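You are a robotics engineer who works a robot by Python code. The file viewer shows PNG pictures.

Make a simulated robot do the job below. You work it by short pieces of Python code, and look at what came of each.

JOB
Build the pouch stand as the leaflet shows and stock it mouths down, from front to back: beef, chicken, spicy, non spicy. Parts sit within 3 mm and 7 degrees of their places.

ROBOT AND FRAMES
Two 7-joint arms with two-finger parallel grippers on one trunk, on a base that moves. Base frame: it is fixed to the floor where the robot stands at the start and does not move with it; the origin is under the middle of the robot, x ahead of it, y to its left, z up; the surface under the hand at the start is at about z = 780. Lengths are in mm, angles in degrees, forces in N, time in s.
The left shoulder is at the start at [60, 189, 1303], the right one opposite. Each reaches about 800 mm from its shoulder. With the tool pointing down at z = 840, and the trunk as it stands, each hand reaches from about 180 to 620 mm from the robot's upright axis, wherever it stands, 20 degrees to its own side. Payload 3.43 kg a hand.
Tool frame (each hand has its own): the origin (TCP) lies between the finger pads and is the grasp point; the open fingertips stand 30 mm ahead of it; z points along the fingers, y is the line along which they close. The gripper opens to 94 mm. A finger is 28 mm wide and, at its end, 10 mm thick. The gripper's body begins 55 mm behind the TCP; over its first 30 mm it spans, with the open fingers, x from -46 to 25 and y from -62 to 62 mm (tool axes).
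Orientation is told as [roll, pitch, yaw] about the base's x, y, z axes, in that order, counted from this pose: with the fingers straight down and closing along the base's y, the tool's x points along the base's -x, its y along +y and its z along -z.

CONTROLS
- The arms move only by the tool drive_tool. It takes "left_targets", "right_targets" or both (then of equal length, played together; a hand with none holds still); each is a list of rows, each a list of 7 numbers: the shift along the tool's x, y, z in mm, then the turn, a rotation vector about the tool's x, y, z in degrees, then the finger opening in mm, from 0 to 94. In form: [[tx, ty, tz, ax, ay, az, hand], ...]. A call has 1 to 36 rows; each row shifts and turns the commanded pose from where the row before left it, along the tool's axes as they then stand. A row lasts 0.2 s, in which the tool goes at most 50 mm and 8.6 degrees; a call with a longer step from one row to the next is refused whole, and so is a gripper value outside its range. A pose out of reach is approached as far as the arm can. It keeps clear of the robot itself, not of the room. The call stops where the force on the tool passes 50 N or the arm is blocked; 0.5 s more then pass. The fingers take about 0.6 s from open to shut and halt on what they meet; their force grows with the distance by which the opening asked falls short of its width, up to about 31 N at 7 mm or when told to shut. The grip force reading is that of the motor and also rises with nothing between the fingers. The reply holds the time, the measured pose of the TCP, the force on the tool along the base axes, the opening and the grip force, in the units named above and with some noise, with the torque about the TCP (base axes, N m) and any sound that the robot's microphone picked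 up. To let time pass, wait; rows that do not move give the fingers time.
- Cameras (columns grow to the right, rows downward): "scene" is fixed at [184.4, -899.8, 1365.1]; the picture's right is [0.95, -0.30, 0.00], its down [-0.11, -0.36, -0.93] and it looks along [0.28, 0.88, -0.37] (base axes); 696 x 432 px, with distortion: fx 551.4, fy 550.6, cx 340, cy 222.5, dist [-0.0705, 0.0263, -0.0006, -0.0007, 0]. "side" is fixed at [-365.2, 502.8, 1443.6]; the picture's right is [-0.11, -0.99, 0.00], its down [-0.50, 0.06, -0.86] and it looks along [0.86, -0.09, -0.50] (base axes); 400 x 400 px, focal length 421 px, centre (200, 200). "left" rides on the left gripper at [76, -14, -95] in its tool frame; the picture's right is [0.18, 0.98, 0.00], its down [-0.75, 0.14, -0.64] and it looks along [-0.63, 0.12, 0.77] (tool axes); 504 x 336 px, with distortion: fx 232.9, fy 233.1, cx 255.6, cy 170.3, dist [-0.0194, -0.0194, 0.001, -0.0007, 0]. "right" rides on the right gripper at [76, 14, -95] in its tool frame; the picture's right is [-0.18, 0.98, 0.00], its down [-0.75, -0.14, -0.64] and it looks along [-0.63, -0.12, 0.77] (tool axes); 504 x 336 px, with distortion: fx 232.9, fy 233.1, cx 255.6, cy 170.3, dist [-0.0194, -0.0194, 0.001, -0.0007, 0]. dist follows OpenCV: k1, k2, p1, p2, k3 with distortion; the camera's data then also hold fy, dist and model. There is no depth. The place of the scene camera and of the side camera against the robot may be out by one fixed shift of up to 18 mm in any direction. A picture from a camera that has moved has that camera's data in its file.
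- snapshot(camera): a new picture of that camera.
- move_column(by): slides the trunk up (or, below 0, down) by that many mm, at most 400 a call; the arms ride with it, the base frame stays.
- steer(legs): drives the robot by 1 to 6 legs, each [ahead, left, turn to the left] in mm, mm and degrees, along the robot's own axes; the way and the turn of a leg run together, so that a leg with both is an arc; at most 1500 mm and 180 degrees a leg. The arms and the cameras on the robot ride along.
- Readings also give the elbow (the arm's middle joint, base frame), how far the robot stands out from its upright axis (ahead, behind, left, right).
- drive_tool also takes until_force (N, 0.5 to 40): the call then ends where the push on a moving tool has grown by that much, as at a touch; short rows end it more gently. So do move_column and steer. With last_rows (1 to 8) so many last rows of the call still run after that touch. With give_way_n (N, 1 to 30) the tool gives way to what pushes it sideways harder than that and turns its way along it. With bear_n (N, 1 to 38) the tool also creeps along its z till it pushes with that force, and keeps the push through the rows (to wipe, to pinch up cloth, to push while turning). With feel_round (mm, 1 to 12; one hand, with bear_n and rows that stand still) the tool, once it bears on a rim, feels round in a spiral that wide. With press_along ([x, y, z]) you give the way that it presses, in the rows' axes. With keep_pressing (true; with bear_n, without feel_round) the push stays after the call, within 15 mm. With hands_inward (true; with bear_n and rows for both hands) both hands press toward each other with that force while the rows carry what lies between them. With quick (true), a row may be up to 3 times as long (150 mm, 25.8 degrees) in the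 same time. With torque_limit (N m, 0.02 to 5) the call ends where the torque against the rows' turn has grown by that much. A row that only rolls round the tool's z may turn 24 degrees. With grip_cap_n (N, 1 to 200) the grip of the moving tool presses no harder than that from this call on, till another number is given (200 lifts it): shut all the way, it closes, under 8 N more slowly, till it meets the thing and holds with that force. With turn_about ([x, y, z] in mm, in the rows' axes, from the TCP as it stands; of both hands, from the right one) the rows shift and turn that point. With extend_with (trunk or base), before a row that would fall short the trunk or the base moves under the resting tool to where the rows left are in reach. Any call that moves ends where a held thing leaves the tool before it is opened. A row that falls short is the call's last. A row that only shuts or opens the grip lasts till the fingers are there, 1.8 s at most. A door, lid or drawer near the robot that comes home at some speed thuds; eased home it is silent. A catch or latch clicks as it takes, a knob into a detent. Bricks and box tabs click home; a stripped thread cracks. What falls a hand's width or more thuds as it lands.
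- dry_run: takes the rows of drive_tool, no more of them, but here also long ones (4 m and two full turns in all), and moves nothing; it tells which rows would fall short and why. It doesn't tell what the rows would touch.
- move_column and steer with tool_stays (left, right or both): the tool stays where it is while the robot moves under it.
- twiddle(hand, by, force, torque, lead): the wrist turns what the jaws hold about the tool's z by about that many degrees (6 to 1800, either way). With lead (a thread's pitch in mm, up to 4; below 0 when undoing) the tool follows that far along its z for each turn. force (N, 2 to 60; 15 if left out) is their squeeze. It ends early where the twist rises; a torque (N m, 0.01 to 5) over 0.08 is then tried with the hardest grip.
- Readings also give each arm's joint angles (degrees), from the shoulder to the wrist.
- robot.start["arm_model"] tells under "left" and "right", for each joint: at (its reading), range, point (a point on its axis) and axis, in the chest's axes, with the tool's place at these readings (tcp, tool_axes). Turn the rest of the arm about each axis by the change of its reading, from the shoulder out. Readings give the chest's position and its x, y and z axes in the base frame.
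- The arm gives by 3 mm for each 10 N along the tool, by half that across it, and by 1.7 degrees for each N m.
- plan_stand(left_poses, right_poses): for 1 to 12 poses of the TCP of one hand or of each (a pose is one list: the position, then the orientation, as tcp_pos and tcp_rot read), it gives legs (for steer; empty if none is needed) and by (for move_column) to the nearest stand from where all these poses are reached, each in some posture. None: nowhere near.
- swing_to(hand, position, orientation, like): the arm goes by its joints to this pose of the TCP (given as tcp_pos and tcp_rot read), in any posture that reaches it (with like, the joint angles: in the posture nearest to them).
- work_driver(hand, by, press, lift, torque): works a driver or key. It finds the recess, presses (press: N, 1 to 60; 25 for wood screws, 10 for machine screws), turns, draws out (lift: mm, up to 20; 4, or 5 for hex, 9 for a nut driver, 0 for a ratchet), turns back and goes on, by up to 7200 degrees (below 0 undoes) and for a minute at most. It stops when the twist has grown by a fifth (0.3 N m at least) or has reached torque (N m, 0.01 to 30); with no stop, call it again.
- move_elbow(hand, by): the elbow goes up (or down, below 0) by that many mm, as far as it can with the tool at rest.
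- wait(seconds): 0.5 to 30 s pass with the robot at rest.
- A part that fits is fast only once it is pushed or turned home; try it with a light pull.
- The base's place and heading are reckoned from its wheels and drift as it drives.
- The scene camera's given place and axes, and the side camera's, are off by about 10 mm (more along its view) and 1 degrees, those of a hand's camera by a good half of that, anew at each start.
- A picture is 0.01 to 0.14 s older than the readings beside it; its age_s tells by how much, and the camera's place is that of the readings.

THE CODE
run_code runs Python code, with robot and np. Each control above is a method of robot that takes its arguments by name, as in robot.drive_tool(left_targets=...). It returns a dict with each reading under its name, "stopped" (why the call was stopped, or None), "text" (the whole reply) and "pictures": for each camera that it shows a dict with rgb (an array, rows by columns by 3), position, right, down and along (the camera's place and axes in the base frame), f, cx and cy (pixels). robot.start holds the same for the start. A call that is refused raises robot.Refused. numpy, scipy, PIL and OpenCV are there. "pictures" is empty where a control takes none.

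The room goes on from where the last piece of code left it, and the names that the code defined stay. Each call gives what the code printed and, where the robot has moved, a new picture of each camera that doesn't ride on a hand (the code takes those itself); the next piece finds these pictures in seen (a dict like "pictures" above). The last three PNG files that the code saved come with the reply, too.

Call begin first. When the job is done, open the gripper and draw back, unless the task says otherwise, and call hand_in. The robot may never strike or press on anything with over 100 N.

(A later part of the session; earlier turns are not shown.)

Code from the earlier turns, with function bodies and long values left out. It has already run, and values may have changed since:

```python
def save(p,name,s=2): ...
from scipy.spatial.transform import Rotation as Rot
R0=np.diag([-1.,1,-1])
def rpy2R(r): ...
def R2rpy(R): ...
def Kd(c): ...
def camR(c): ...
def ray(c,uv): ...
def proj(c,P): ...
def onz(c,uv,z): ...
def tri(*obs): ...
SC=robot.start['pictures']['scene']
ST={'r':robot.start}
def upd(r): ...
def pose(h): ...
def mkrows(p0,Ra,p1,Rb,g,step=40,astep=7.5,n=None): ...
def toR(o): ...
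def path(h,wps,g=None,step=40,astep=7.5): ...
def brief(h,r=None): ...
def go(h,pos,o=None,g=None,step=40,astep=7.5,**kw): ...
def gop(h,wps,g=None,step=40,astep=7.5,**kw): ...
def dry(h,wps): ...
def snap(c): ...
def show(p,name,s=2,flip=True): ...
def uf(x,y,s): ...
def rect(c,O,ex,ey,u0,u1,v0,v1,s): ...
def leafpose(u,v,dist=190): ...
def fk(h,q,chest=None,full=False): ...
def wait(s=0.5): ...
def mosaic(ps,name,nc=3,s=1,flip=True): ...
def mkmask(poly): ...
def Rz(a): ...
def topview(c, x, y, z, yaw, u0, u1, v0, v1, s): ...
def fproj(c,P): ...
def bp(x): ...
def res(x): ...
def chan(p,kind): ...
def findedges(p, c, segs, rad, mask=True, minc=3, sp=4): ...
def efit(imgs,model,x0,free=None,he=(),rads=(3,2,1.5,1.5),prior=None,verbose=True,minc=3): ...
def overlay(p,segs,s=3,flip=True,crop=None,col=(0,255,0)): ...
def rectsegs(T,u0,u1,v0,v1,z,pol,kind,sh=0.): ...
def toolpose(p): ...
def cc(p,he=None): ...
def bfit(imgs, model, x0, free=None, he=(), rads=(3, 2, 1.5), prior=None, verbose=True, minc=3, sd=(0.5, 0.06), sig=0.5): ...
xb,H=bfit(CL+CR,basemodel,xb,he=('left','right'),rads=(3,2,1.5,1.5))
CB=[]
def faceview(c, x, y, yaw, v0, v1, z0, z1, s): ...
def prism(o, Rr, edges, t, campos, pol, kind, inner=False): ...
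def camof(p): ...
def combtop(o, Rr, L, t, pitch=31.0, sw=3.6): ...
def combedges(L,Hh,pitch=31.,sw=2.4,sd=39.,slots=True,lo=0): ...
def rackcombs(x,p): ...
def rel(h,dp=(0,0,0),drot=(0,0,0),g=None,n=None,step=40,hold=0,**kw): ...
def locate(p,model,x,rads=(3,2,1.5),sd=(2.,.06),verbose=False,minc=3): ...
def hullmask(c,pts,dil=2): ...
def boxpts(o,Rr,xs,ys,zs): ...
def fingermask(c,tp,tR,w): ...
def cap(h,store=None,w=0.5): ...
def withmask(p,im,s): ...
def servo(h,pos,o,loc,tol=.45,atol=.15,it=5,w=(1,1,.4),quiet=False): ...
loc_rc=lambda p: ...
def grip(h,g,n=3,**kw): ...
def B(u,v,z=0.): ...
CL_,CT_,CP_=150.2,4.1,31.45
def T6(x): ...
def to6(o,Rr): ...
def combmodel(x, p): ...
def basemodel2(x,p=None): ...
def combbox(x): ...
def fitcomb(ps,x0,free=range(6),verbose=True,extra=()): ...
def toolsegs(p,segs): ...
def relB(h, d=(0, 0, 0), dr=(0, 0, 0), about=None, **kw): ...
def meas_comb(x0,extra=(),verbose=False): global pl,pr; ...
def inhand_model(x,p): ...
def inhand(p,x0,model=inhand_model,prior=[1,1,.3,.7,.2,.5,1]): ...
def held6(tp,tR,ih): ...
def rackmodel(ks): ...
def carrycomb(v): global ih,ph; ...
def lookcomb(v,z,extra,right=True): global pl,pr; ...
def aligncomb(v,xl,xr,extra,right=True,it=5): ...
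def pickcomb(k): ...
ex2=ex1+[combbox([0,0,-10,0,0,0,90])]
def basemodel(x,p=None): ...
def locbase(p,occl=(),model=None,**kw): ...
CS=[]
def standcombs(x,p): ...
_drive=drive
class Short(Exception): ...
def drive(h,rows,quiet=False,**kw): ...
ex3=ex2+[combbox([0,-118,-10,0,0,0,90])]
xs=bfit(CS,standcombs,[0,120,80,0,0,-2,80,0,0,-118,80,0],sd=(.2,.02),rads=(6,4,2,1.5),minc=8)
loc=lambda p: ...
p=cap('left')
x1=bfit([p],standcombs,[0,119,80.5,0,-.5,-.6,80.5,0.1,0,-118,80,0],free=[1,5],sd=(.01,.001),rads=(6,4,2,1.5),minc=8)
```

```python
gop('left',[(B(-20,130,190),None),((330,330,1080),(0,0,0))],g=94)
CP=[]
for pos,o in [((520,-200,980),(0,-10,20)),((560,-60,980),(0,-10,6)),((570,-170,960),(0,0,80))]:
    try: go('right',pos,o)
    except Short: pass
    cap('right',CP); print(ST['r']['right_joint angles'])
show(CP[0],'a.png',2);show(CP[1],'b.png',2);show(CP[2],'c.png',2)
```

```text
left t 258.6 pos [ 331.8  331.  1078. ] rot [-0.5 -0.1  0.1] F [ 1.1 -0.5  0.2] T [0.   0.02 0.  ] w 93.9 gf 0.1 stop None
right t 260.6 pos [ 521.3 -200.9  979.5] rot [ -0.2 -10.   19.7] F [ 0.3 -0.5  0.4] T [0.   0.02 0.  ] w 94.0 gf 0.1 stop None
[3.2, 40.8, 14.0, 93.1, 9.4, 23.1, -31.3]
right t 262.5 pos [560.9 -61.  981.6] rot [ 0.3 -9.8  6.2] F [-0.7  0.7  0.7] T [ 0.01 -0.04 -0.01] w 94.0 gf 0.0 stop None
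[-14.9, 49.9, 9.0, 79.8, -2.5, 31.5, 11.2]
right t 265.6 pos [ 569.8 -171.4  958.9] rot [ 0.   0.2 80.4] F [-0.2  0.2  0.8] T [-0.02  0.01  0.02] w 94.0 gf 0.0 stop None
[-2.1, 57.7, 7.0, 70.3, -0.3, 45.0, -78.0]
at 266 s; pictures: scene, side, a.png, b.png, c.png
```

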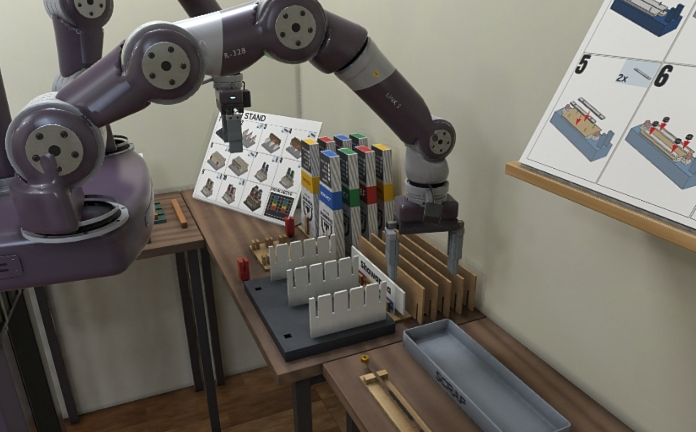

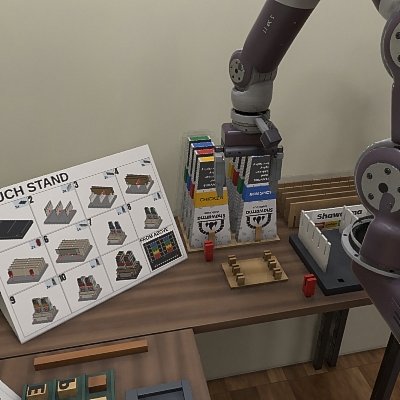

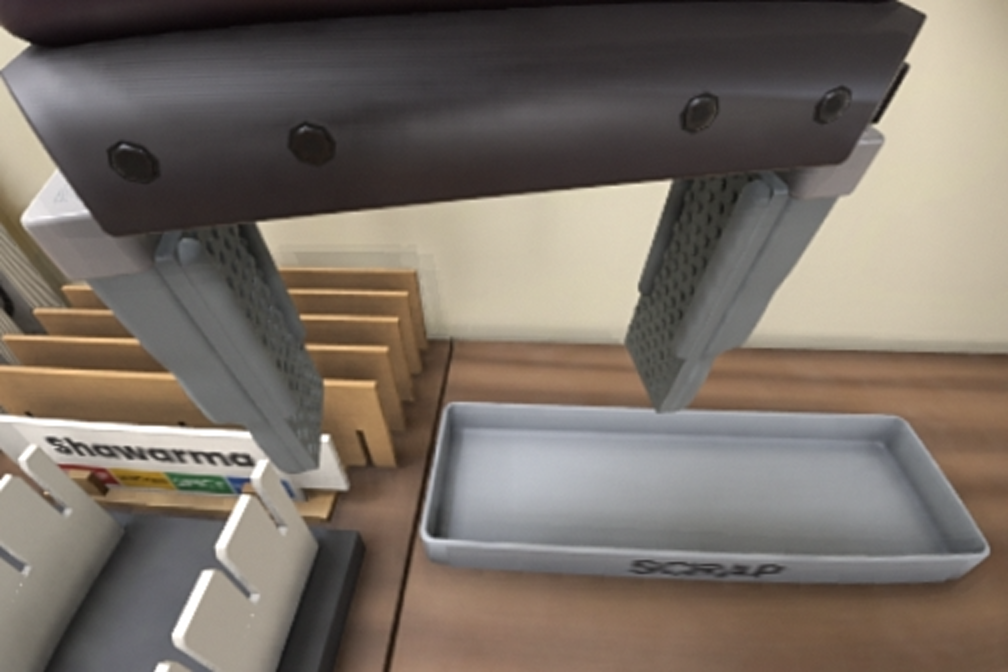

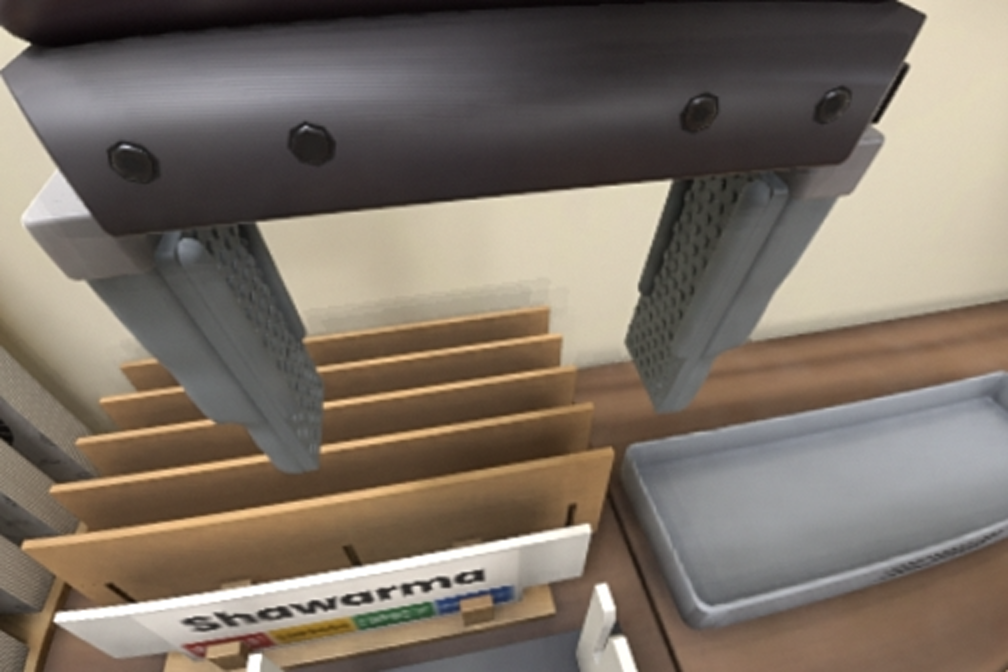

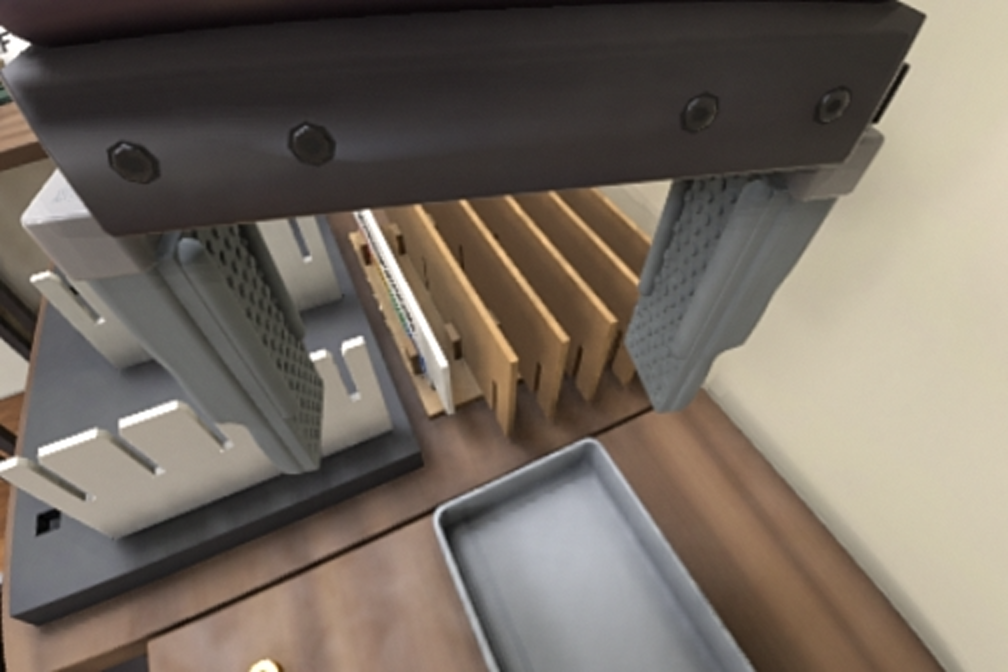

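```python
def U(P): return Rz(-xb[3])@(np.array(P)-xb[:3])
a,b,c=[cc(p) for p in CP]
for n,p,q in [('p5',(416,269),(549,308)),('p4',(407,292),(561,337)),('p3',(398,318),(575,367)),('p2',(388,347),(593,404)),('p1',(377,381),(613,449)),('sign',(331,435),(591,525)),('p5L',(62,287),(121,367)),('p4L',(33,310),(100,400)),('p3L',(2,338),(75,441))]:
    P,e=tri((a,uf(*p,2)),(b,uf(*q,2))); print(n,U(P),e)
for n,c_,q in [('tbl back',a,(452,339)),('tbl back',a,(1000,354)),('tbl back',b,(1000,302)),('tb',c,(705,388)),('tb',c,(950,670))]: print(n,U(onz(c_,uf(*q,2),780.8)))
for n,q in [('p1L',(22,545)),('p2L',(50,489)),('signL',(55,618))]: print(n,U(onz(b,uf(*q,2),867 if n[0]=='p' else 857)))
```

```text
p5 [ 253.03 -148.67   66.31] [0.5, 0.5]
p4 [ 223.22 -148.15   66.31] [0.5, 0.5]
p3 [ 195.66 -148.27   66.01] [0.2, 0.2]
p2 [ 166.74 -148.86   66.61] [0.3, 0.3]
p1 [ 138.75 -149.13   65.91] [0.0, 0.0]
sign [ 109.85 -129.51   53.81] [0.2, 0.2]
p5L [206.86  89.46  89.21] [10.0, 10.0]
p4L [181.7   89.28  89.91] [11.3, 11.3]
p3L [158.22  92.66  87.31] [12.7, 12.7]
tbl back [ 274.04 -166.18  -19.99]
tbl back [ 273.32 -651.5   -19.99]
tbl back [ 273.83 -624.98  -19.99]
tb [ 275.48 -170.4   -19.99]
tb [ 276.39 -358.53  -19.99]
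p1L [137.31 120.41  66.21]
p2L [166.41 120.52  66.21]
signL [107.31  98.13  56.21]
at 266 s; pictures: none, as the robot has not moved
```

```python
for uv in [(505,168),(520,176),(696,235)]:
    o,v=ray(SC,uv); n=Rz(6)[:,0]
    print([ (o+v*((B(u,0)-o)@n)/(v@n)).round() for u in (230,274,320)])
WL=[]
for pos,o in [((500,-200,1080),(0,-40,-5)),((480,-120,1120),(0,-40,-25))]:
    try: go('right',pos,o)
    except Short: pass
    cap('right',WL); print(ST['r']['right_joint angles'])
show(WL[0],'a.png',2);show(WL[1],'b.png',2)
```

```text
[array([ 699., -165., 1116.]), array([ 738., -110., 1098.]), array([ 778.,  -53., 1078.])]
[array([ 703., -202., 1113.]), array([ 742., -149., 1094.]), array([ 782.,  -95., 1075.])]
[array([ 734., -493., 1127.]), array([ 775., -463., 1109.]), array([ 818., -431., 1091.])]
right t 269.2 pos [ 499.1 -198.5 1079.5] rot [ -0.2 -40.3  -5.3] F [ 0.5  0.6 -0.4] T [-0.02 -0.01  0.04] w 94.0 gf 0.1 stop None
[-0.5, -14.9, 70.3, 85.6, 74.4, -4.0, -70.1]
right t 270.8 pos [ 481.5 -119.9 1121. ] rot [  0.3 -39.6 -24.8] F [-0.4 -1.2 -0.6] T [ 0.    0.01 -0.04] w 94.0 gf 0.1 stop None
[-22.1, -2.7, 45.4, 97.7, 108.3, -29.2, -71.4]
at 271 s; pictures: scene, side, a.png, b.png
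```

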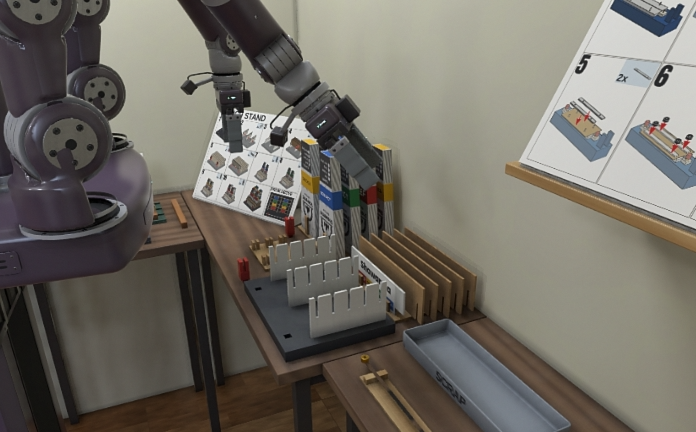

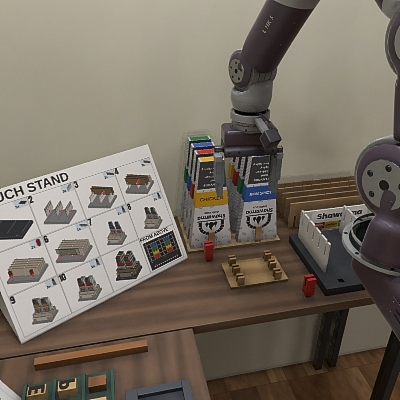

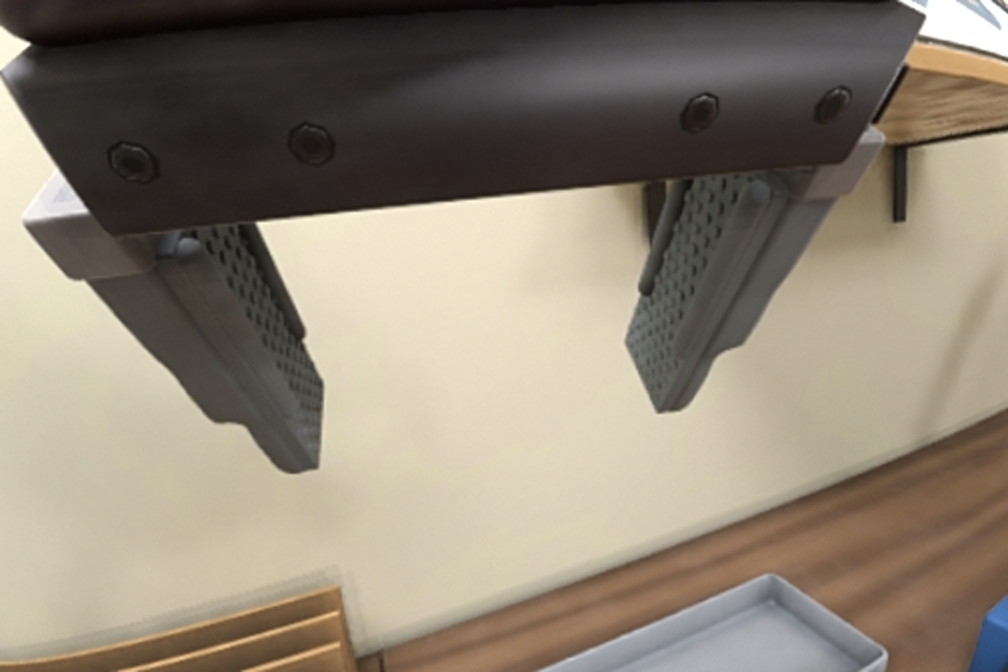

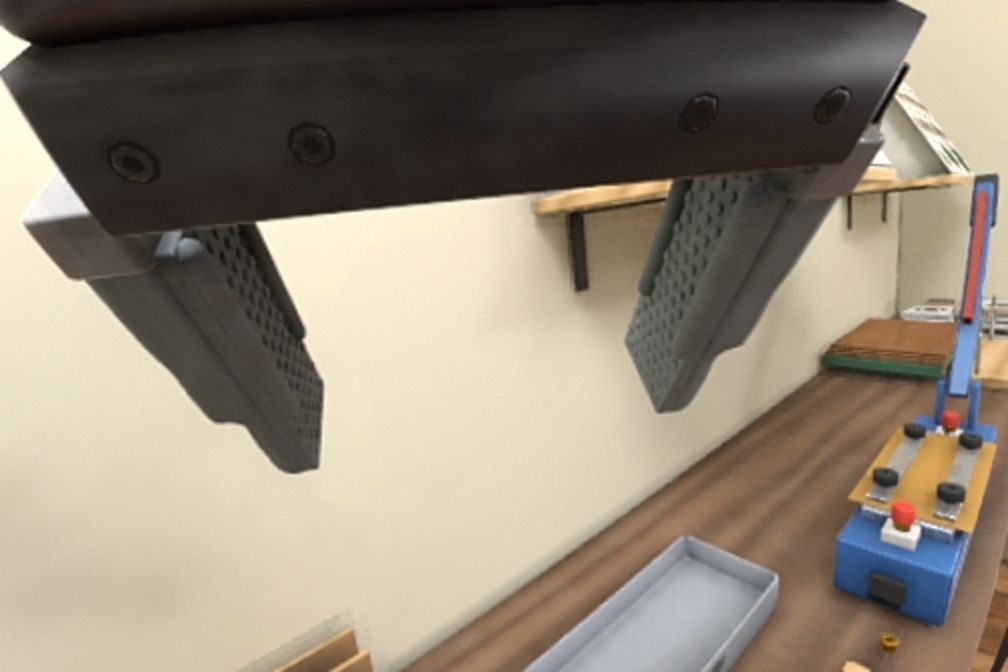

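```python
go('right',(500,-200,1080),(0,-40,-5))
go('right',(480,-270,1060),(0,-34,0)); cap('right',WL); print(ST['r']['right_joint angles'])
go('right',(480,-200,1040),(0,-10,6)); print(ST['r']['right_joint angles'])
show(WL[2],'a.png',2)
```

```text
right t 272.3 pos [ 499.1 -200.3 1079.2] rot [  0.1 -40.2  -5.1] F [0.1 0.7 0.4] T [ 0.04 -0.01  0.02] w 94.0 gf 0.1 stop None
right t 273.2 pos [ 480.8 -270.8 1060.6] rot [  0.2 -34.   -0.3] F [0.7 0.1 0.8] T [-0.01 -0.03 -0.02] w 94.0 gf 0.1 stop None
[14.8, -11.2, 69.2, 84.5, 61.6, 9.2, -73.6]
right t 274.8 pos [ 480.1 -198.2 1041. ] rot [-0.2 -9.7  6.1] F [ 0.5  0.5 -0.4] T [0.02 0.02 0.01] w 94.0 gf 0.0 stop None
[1.9, 35.0, 0.0, 113.1, 3.2, 22.1, -10.9]
at 275 s; pictures: scene, side, a.png
```

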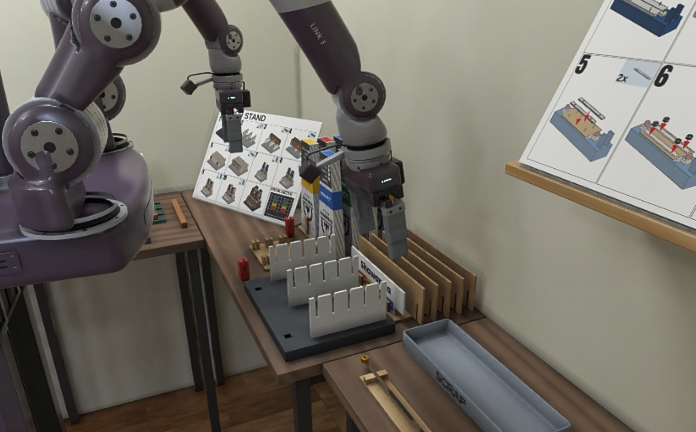

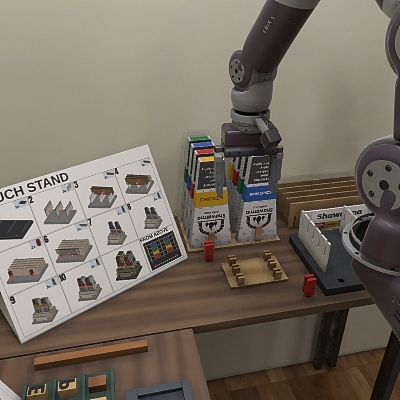

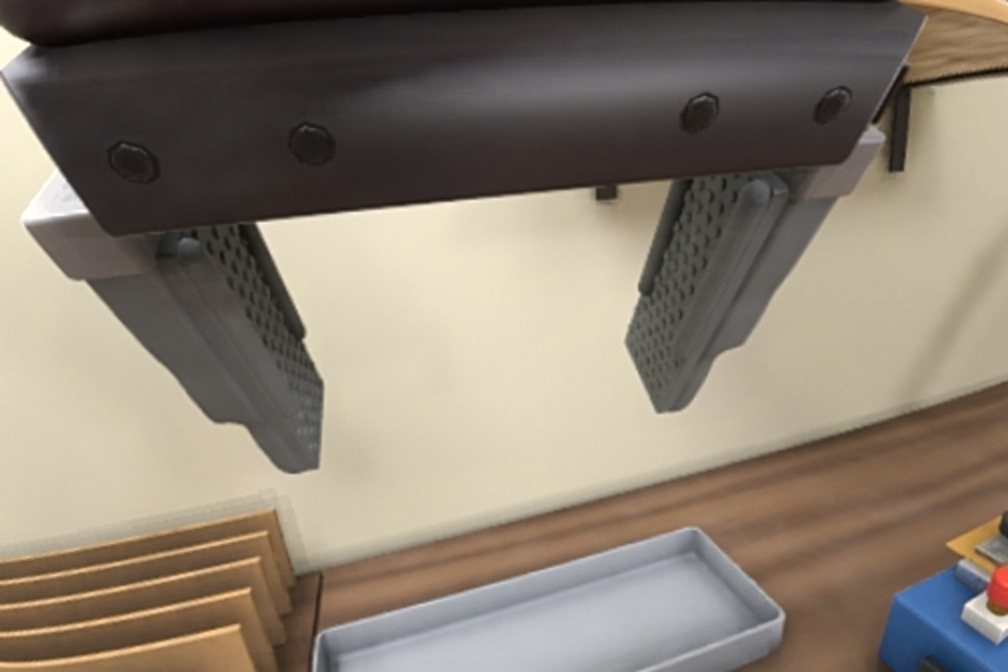

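```python
a,b,c=[cc(p) for p in WL]
for obs_ in [[(b,(574,291)),(c,(596,199))],[(a,(893,222)),(c,(889,171))]]:
    P,e=tri(*[(k,uf(*q,2)) for k,q in obs_]); print(P,U(P),e)
P,e=tri((b,uf(533,204,2)),(SC,(506,164))); print(P,U(P),e)
P,e=tri((c,uf(945,0,2)),(SC,(696,245))); print(P,U(P),e)
```

```text
[ 772.5 -408.2 1081.8] [ 277.49 -453.7   281.01] [1.3, 1.3]
[ 800.9 -741.2 1083.1] [ 270.94 -787.84  282.31] [1.1, 1.1]
[ 634.7 -258.  1159.4] [ 156.14 -289.92  358.61] [5.5, 5.5]
[ 618.6 -578.5 1177.5] [ 106.64 -606.98  376.71] [9.4, 9.4]
at 275 s; pictures: none, as the robot has not moved
```

```python
a=cc(CB[3]); print('column foot',onz(a,uf(652,912-537,1.6),300),onz(a,uf(675,1035-537,1.6),300))
for h,q in [('left',(205,285)),('left',(1125,385)),('left',(130,90)),('left',(1200,148))]:
    p=CB[1]; o,v=ray(cc(p),uf(*q,3)); tp,tR=toolpose(p); o=tR.T@(o-tp); v=tR.T@v; print('body corner',o+v*(25-o[0])/v[0])
go('right',(400,-220,1040),(0,0,6))
r=upd(robot.move_column(by=60)); 
r=upd(robot.steer(legs=[[0,150,0]])); print(r['stopped'],r['robot x, y, heading'],r['stands out'])
go('right',(300,-60,1080),(0,15,0)); p=cap('right'); show(p,'a.png',2); FL=p
```

```text
column foot [ -60.42 -100.31  300.  ] [-78.69 136.76 300.  ]
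body corner [ 25.    46.37 -55.59]
body corner [ 25.   -47.38 -56.5 ]
body corner [ 25.    41.24 -76.07]
body corner [ 25.   -44.36 -76.99]
right t 275.8 pos [ 398.7 -222.4 1037.9] rot [ 0.3 -0.7  6.2] F [ 0.7  0.2 -1. ] T [0.   0.   0.03] w 94.0 gf 0.1 stop None
None [2.6, 151.9, -0.2] [447.0, 230.0, 394.0, 284.0]
right t 280.3 pos [ 299.6  -60.2 1081.4] rot [-0.4 15.2 -0.2] F [ 0.3 -0.2  0.3] T [ 0.04 -0.01 -0.05] w 94.0 gf 0.1 stop None
at 281 s; pictures: scene, side, a.png
```

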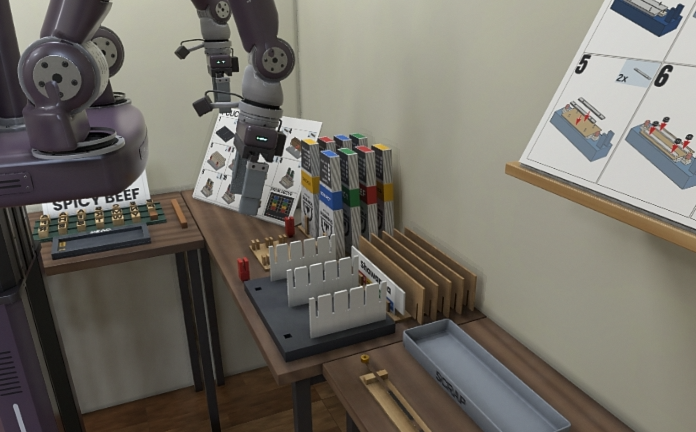

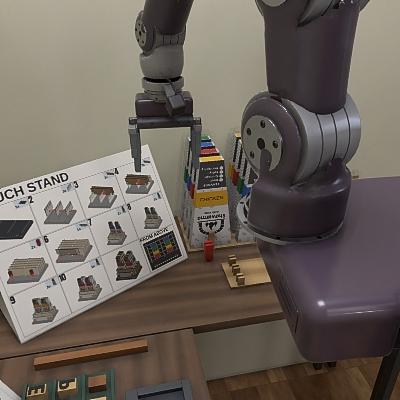

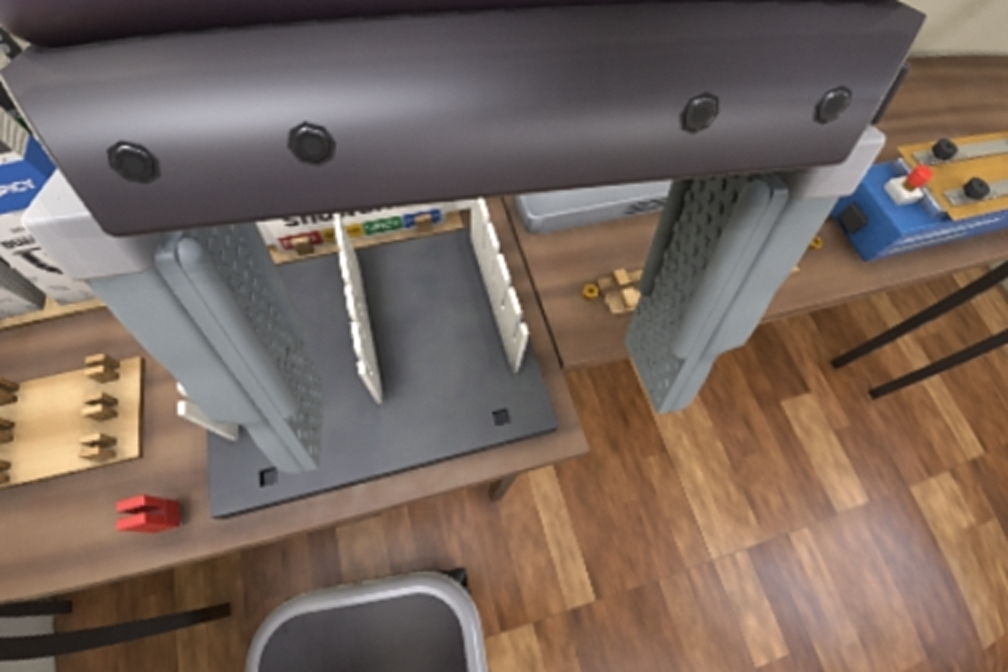

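```python
a=cc(FL); print('leg',onz(a,uf(492,500,2),0),onz(a,uf(503,500,2),0),'wheel',onz(a,uf(465,570,2),60),'base side',onz(a,uf(486,660,2),200))
r=upd(robot.steer(legs=[[115,0,0]])); print(r['stopped'],r['robot x, y, heading'],r['stands out'],r['chest position'])
xb_old=xb.copy()
CS=[]
for pos,o in [(B(-40,-40,210),(0,0,6)),(B(-20,50,190),(0,0,6)),(B(0,-40,190),(0,0,60)),(B(20,-20,170),(0,0,96))]:
    go('right',pos,o,quiet=True); p=cap('right',CS); print(ST['r']['right_joint angles'])
mosaic([overlay(p,basemodel(xb)+standcombs([0,118,80.5,0,-.5,0,80.5,0,0,-118,80.5,0],p),2,crop=(50,100,450,336)) for p in CS],'m.png',2)
```

```text
leg [ 347.58 -127.49    0.  ] [ 343.25 -153.74    0.  ] wheel [210.35 -41.94  60.  ] base side [ 65.29 -58.33 200.  ]
None [116.8, 148.4, 0.1] [399.0, 261.0, 393.0, 272.0] [118.4, 150.8, 1271.9]
[-2.3, 29.8, 19.0, 135.1, -1.6, -3.9, -2.0]
[-22.4, 35.5, 18.0, 128.4, -2.2, -1.9, 18.3]
[-2.6, 36.5, 18.2, 125.4, -26.4, -0.5, -31.2]
[-6.9, 43.9, 13.3, 122.7, -42.4, 0.2, -47.0]
at 291 s; pictures: scene, side, m.png
```

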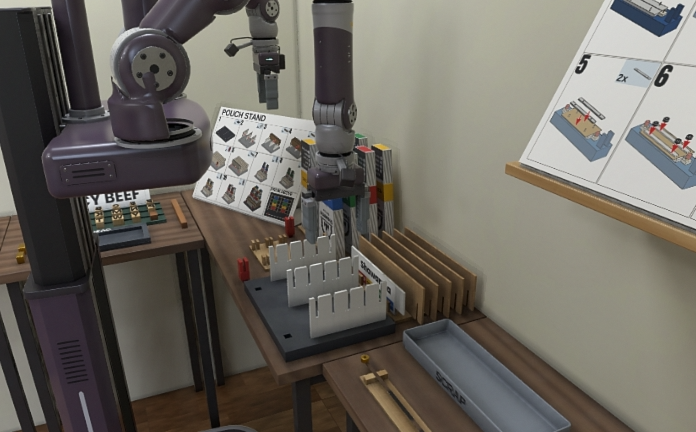

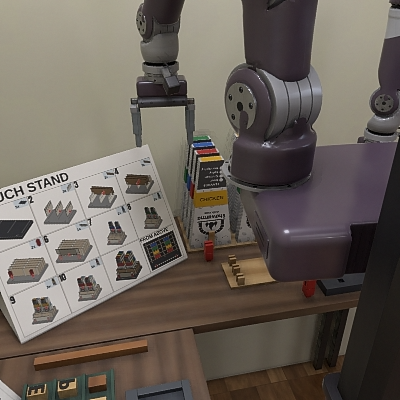

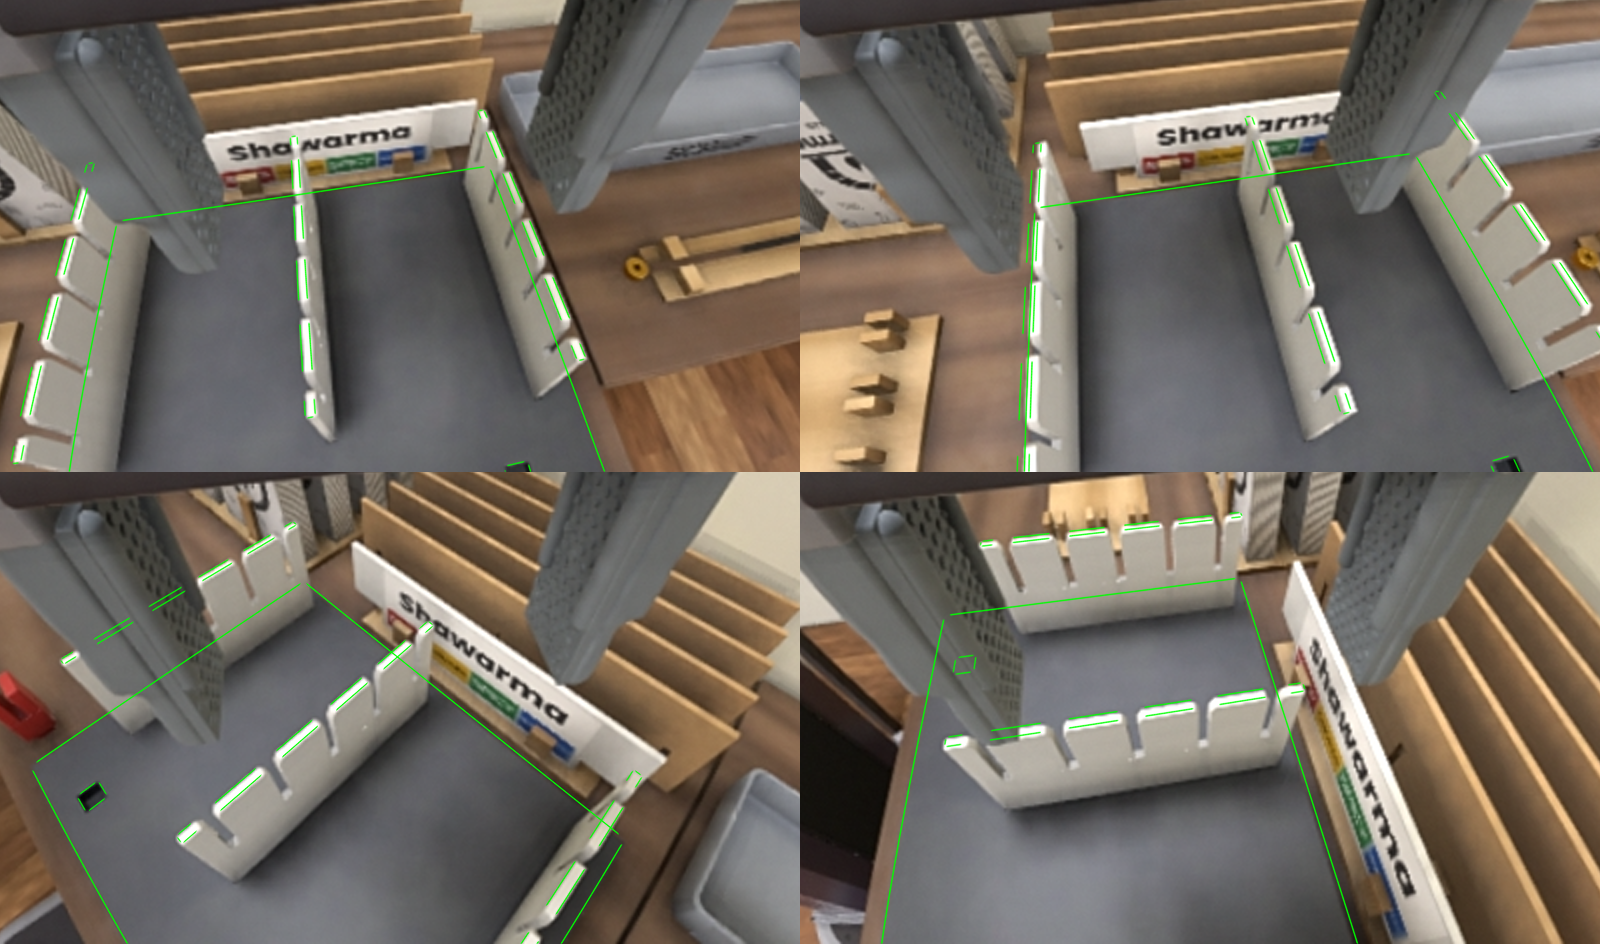

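```python
def allmodel(x,p):
    xx=xb.copy(); xx[:4]=x[:4]; sg=basemodel(xx)
    for k in range(3):
        o=xx[:3]+Rz(xx[3])@np.array([x[4+2*k],x[5+2*k],80.5]); sg+=combtop(o,Rz(xx[3]),CL_,CT_,CP_,4.8)
    return sg
xa=bfit(CS,allmodel,np.r_[xb[:4],0,117.6,-.5,-.3,0,-118.3],prior=[5,5,.3,1,.2,.3,.2,.3,.2,.3],rads=(4,3,2,1.5),minc=4)
print(xa[:4]-xb[:4]); xb[:4]=xa[:4]; XS=xa[4:].copy()
CP=[]
for pos,o in [(B(150,-60,160),(0,0,96)),(B(195,-14,150),(0,0,96)),(B(160,-110,130),(0,0,96)),(B(170,0,170),(0,0,6))]:
    go('right',pos,o,quiet=True,g=60); p=cap('right',CP); print(ST['r']['right_joint angles'])
mosaic([overlay(p,[],2,crop=(50,100,450,336)) for p in CP],'m.png',2)
```

```text
n [150, 201, 187, 138] mad [0.27 0.27 0.28 0.36]
 x [ 448.61   13.38  800.87    5.94   -0.01  116.72   -0.48   -0.45   -0.01 -117.9 ]
 sd [0.28 0.29 0.2  0.05 0.18 0.14 0.15 0.12 0.18 0.11]
[-0.51 -0.64  0.08 -0.06]
[-1.3, 64.0, -8.6, 101.9, -0.4, 22.7, -94.7]
[-7.5, 70.5, -10.5, 90.1, -0.6, 29.6, -88.3]
[5.3, 69.1, -6.9, 94.4, 0.5, 23.3, -102.1]
[-9.3, 62.5, -5.3, 95.6, -0.4, 27.1, 3.5]
at 300 s; pictures: scene, side, m.png
```

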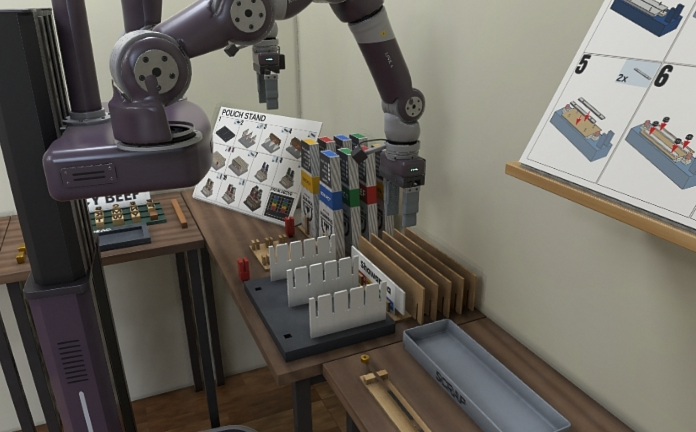

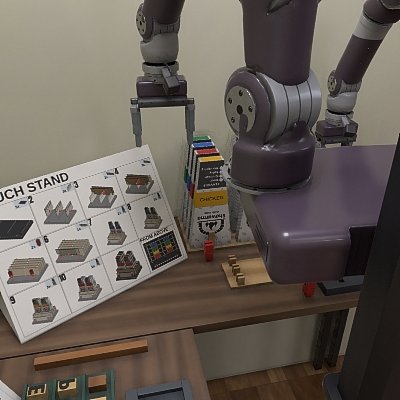

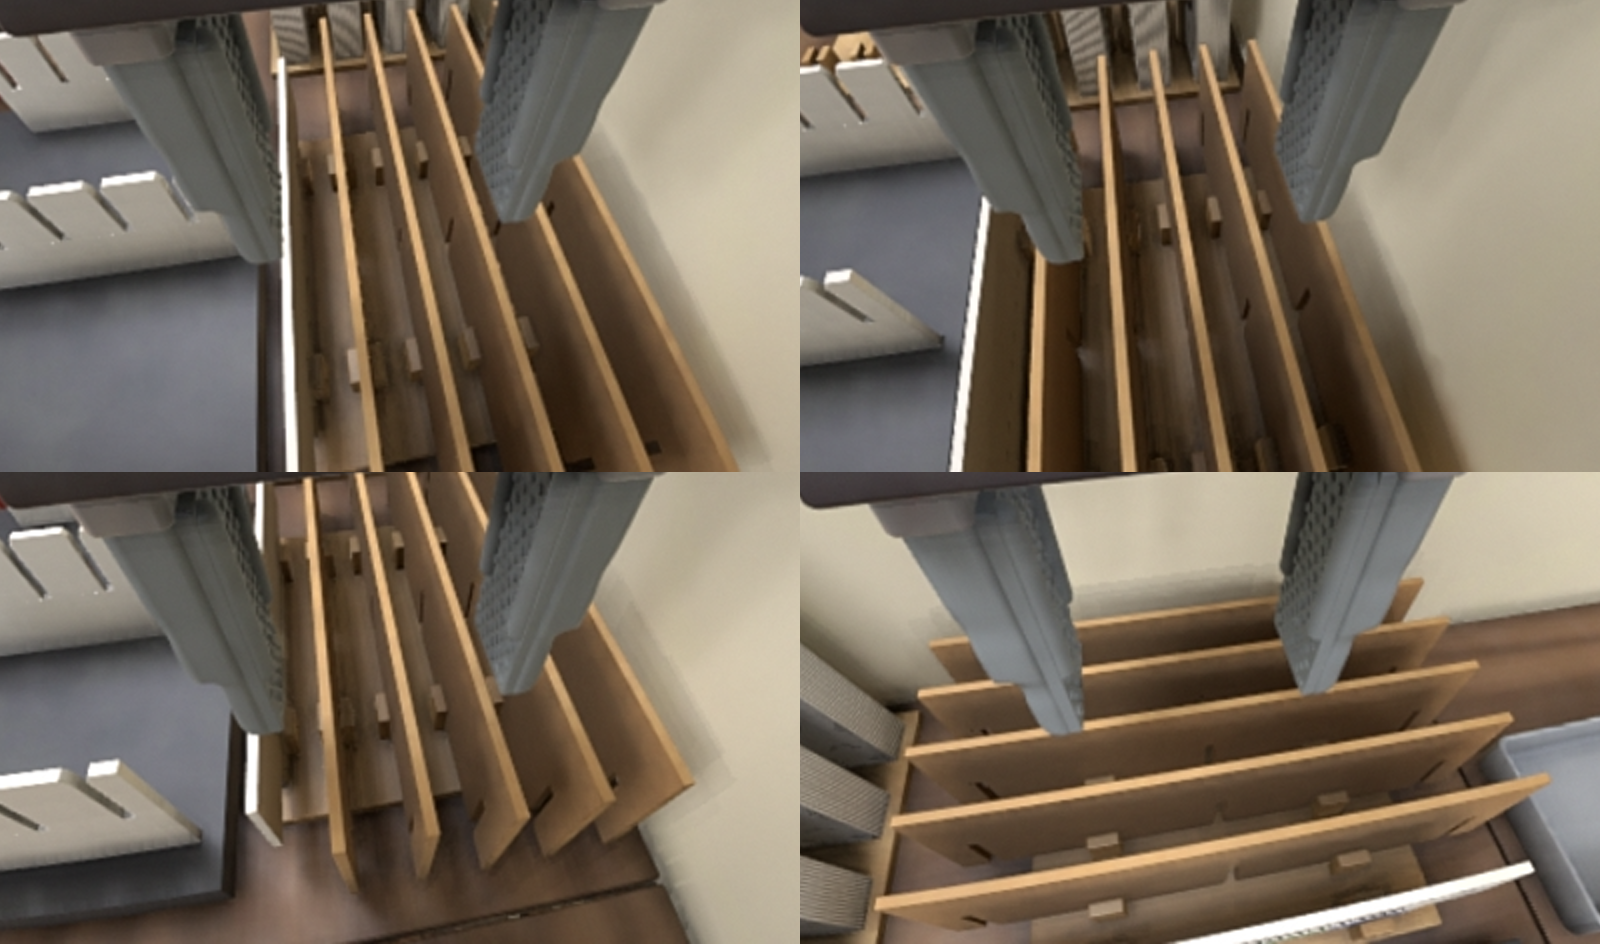

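```python
def rackplates(ks,sign=True):
    def m(x,p):
        sg=[]
        for k in ks:
            o,Rr=T6([x[3*k],x[3*k+1],x[20],0,0,x[3*k+2]]); sg+=rectsegs((o,Rr),-x[19]/2,x[19]/2,-x[18]/2,x[18]/2,0,1,'rb',1.)
        if sign:
            o,Rr=T6([x[15],x[16],x[22],0,0,x[17]]); sg+=rectsegs((o,Rr),-x[19]/2,x[19]/2,-x[21]/2,x[21]/2,0,1,'b',1.)
        return sg
    return m
x0=[138.5,-14,0,167,-14,0,195.5,-14,0,223.5,-14,0,252,-14,0,109.5,-14,0,270,4,66.3,230,54]
xp=bfit(CP,rackplates(range(5)),x0,rads=(3,2,1.5,1.5),minc=4,prior=[3,3,.5]*6+[3,1,2,5,3])
mosaic([overlay(p,rackplates(range(5))(xp,p),2,crop=(50,100,450,336)) for p in CP],'m.png',2)
```

```text
n [542, 408, 321, 530] mad [0.18 0.16 0.14 0.12]
 x [138.08 -14.06  -0.15 167.08 -14.47  -0.17 196.07 -14.93  -0.18 225.06 -14.49  -0.2  253.96 -14.54  -0.21 109.04 -14.16  -0.13 270.57   4.41  64.69
 230.25  52.32]
 sd [0.25 0.43 0.04 0.26 0.46 0.04 0.3  0.5  0.04 0.35 0.44 0.04 0.42 0.45 0.05 0.28 0.64 0.05 0.82 0.03 0.58 1.31 0.64]
at 300 s; pictures: m.png
```

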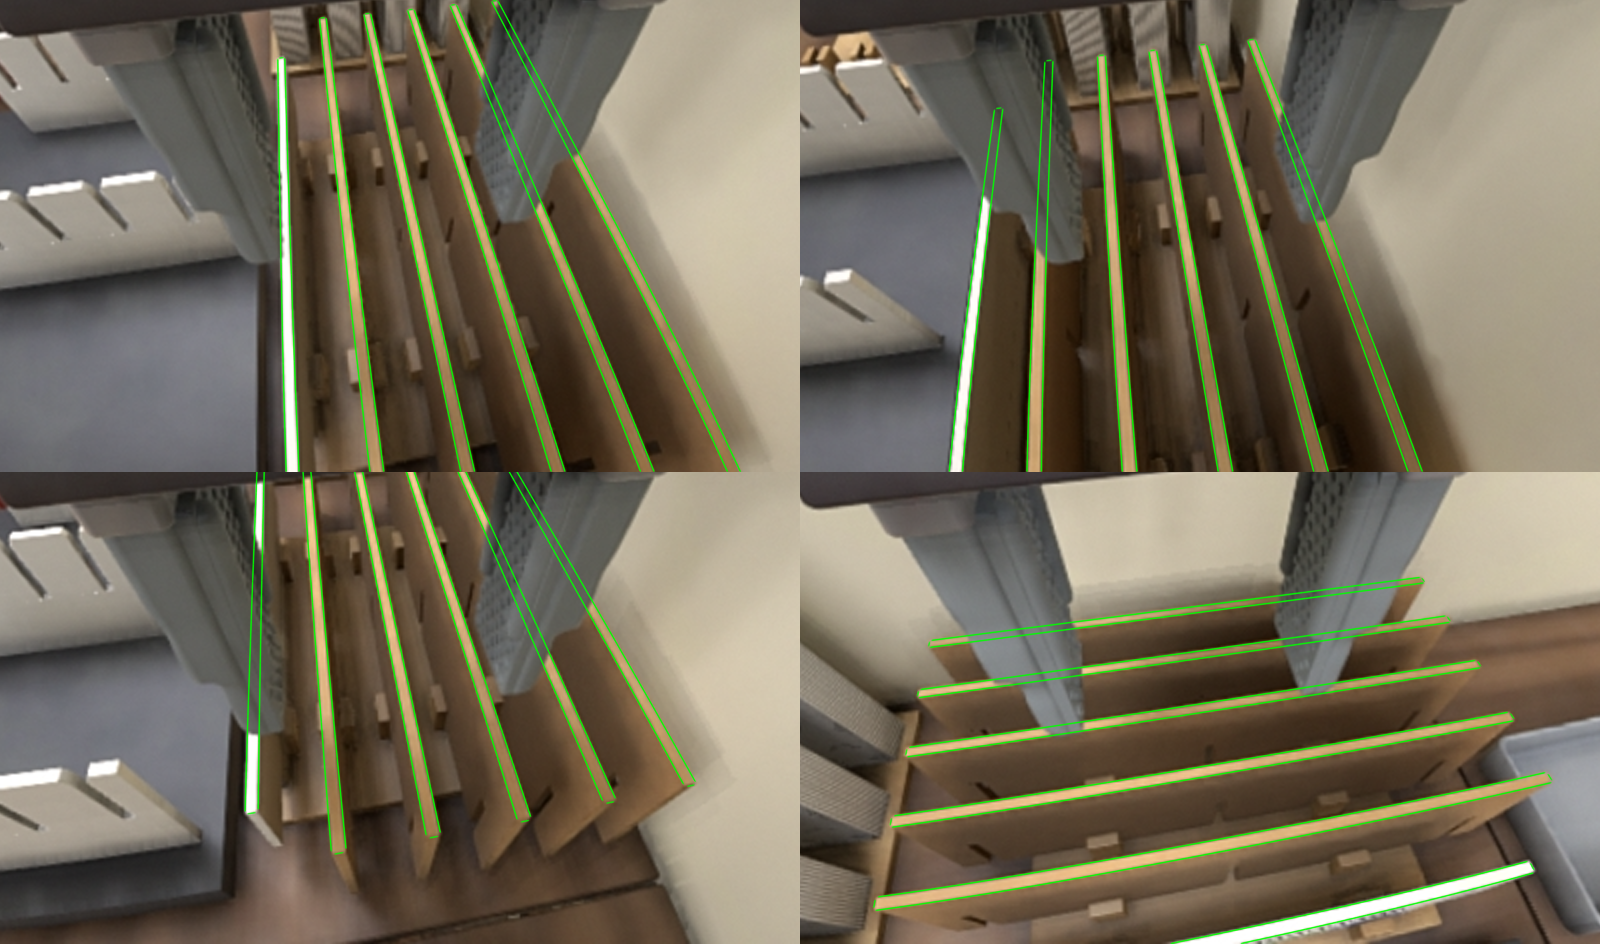

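```python
def RB(rx=0,ry=0,rz=0): return Rz(xb[3])@Rot.from_euler('xyz',[rx,ry,rz],degrees=True).as_matrix()@R0
ZP=65.3
def astride(k,ks,overlap=30):
    m=rackplates(ks); loc=lambda p:locate(p,m,xp,sd=(.6,.06),minc=4)
    u=xp[3*k]; v=-14.4+24; Rg=RB(0,0,90-.17); zt=ZP+30-overlap
    servo('right',B(u,v,ZP+45),Rg,loc,tol=.8,atol=.35,it=3)
    r=relB('right',(0,0,zt-ZP-45),step=12,until_force=5); assert not r['stopped']
    p,e,er=servo('right',B(u,v,zt),Rg,loc,tol=.6,atol=.3,it=3)
    return p,m,e,er
gop('right',[(B(138,10,160),RB(0,0,90)),(B(138,10,112),None)],g=14)
p,m,e,er=astride(0,range(5)); save(overlay(p,m(xp,p),2),'a.png',1)
```

```text
right t 303.0 pos [585.1  36.7 911.8] rot [ 0.   0.  95.7] F [-0.3 -0.6 -0.1] T [0.04 0.03 0.  ] w 14.0 gf 0.0 stop None
  err [ 0.15 -0.1  -1.35] [0.13 0.07 0.11]
right t 305.8 pos [586.   35.2 868.2] rot [ 0.   0.1 95.6] F [-0.5 -0.3 -0.9] T [-0.01  0.01  0.01] w 14.0 gf 0.0 stop None
  err [ 0.19  1.52 -2.32] [0.1  0.04 0.07]
  err [-0.12  0.2   0.5 ] [0.13 0.06 0.09]
at 307 s; pictures: scene, side, a.png
```

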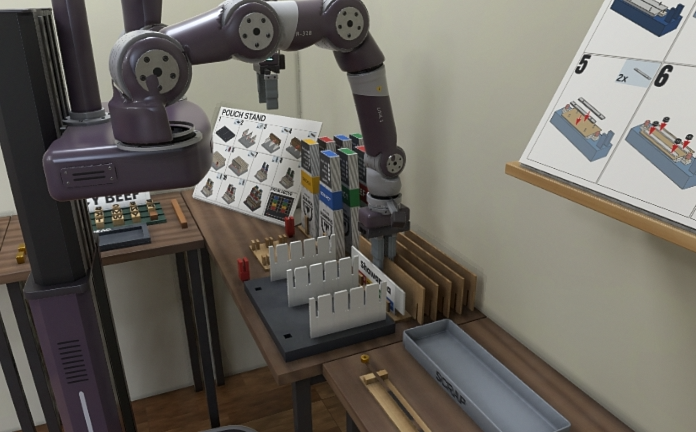

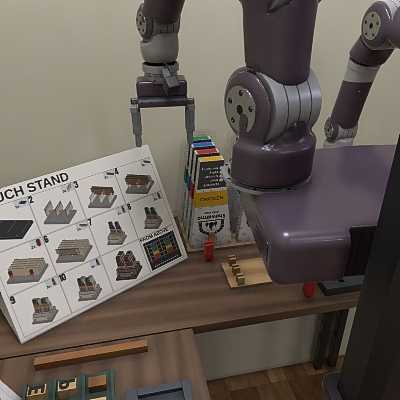

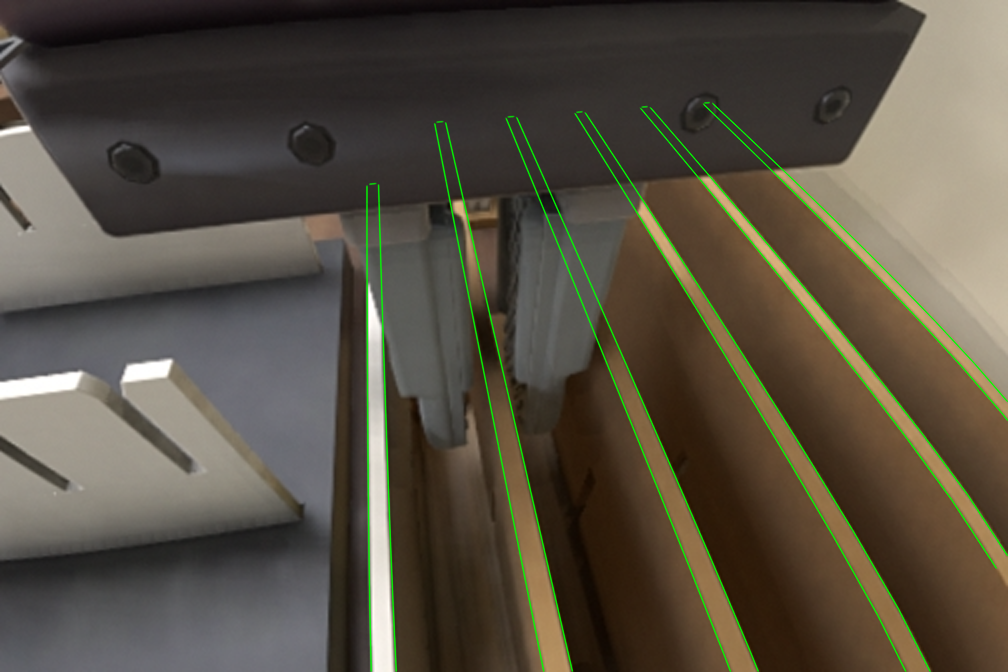

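```python
def combsegs(ks=(0,1,2)):
    sg=[]
    for k in ks: sg+=combtop(B(XS[2*k],XS[2*k+1],80.5),Rz(xb[3]),CL_,CT_,CP_,4.8)
    return sg
m2=lambda x,p:m(x,p)+combsegs()
tp,tR=locate(p,m2,xp,sd=(.6,.06),minc=4); print(U(tp),p['d'])
ihp=np.r_[tR.T@(B(xp[0],-14.4,ZP-80)-tp),0,0,0]; ihp[1]=0; print(ihp)
grip('right',0,4)
relB('right',(0,0,24),step=5,hold=2)
relB('right',(0,0,96),step=20)
go('right',B(63,24,185),RB(0,0,90),step=25)
p=cap('right'); save(overlay(p,combsegs(),2),'a.png',1); print(ST['r']['right_joint angles'])
```

```text
[138.18  10.66  64.8 ] [-0.11  1.27  0.38 -0.04 -0.    0.03]
[24.86  0.   79.56  0.    0.    0.  ]
right t 308.4 pos [584.7  38.8 865.2] rot [ 0.   0.2 96.2] F [-0.5 -0.2 -0.6] T [ 0.02  0.01 -0.03] w 7.5 gf 30.4 stop None
right t 309.9 pos [585.1  38.5 889.7] rot [ 0.   0.2 96.2] F [-0.6  0.  -0.7] T [ 0.02 -0.01  0.02] w 7.5 gf 30.4 stop None
right t 311.4 pos [585.5  37.8 985.7] rot [ 0.   0.2 96.2] F [ 1.1  0.5 -0.9] T [ 0.02  0.03 -0.01] w 7.5 gf 31.1 stop None
right t 312.6 pos [507.7  43.2 986.2] rot [ 0.  -0.1 95.6] F [-0.8 -0.2 -1. ] T [-0.02  0.01 -0.01] w 7.5 gf 31.5 stop None
[-13.9, 45.1, 7.9, 116.8, 0.7, 10.2, -82.6]
at 313 s; pictures: scene, side, a.png
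```

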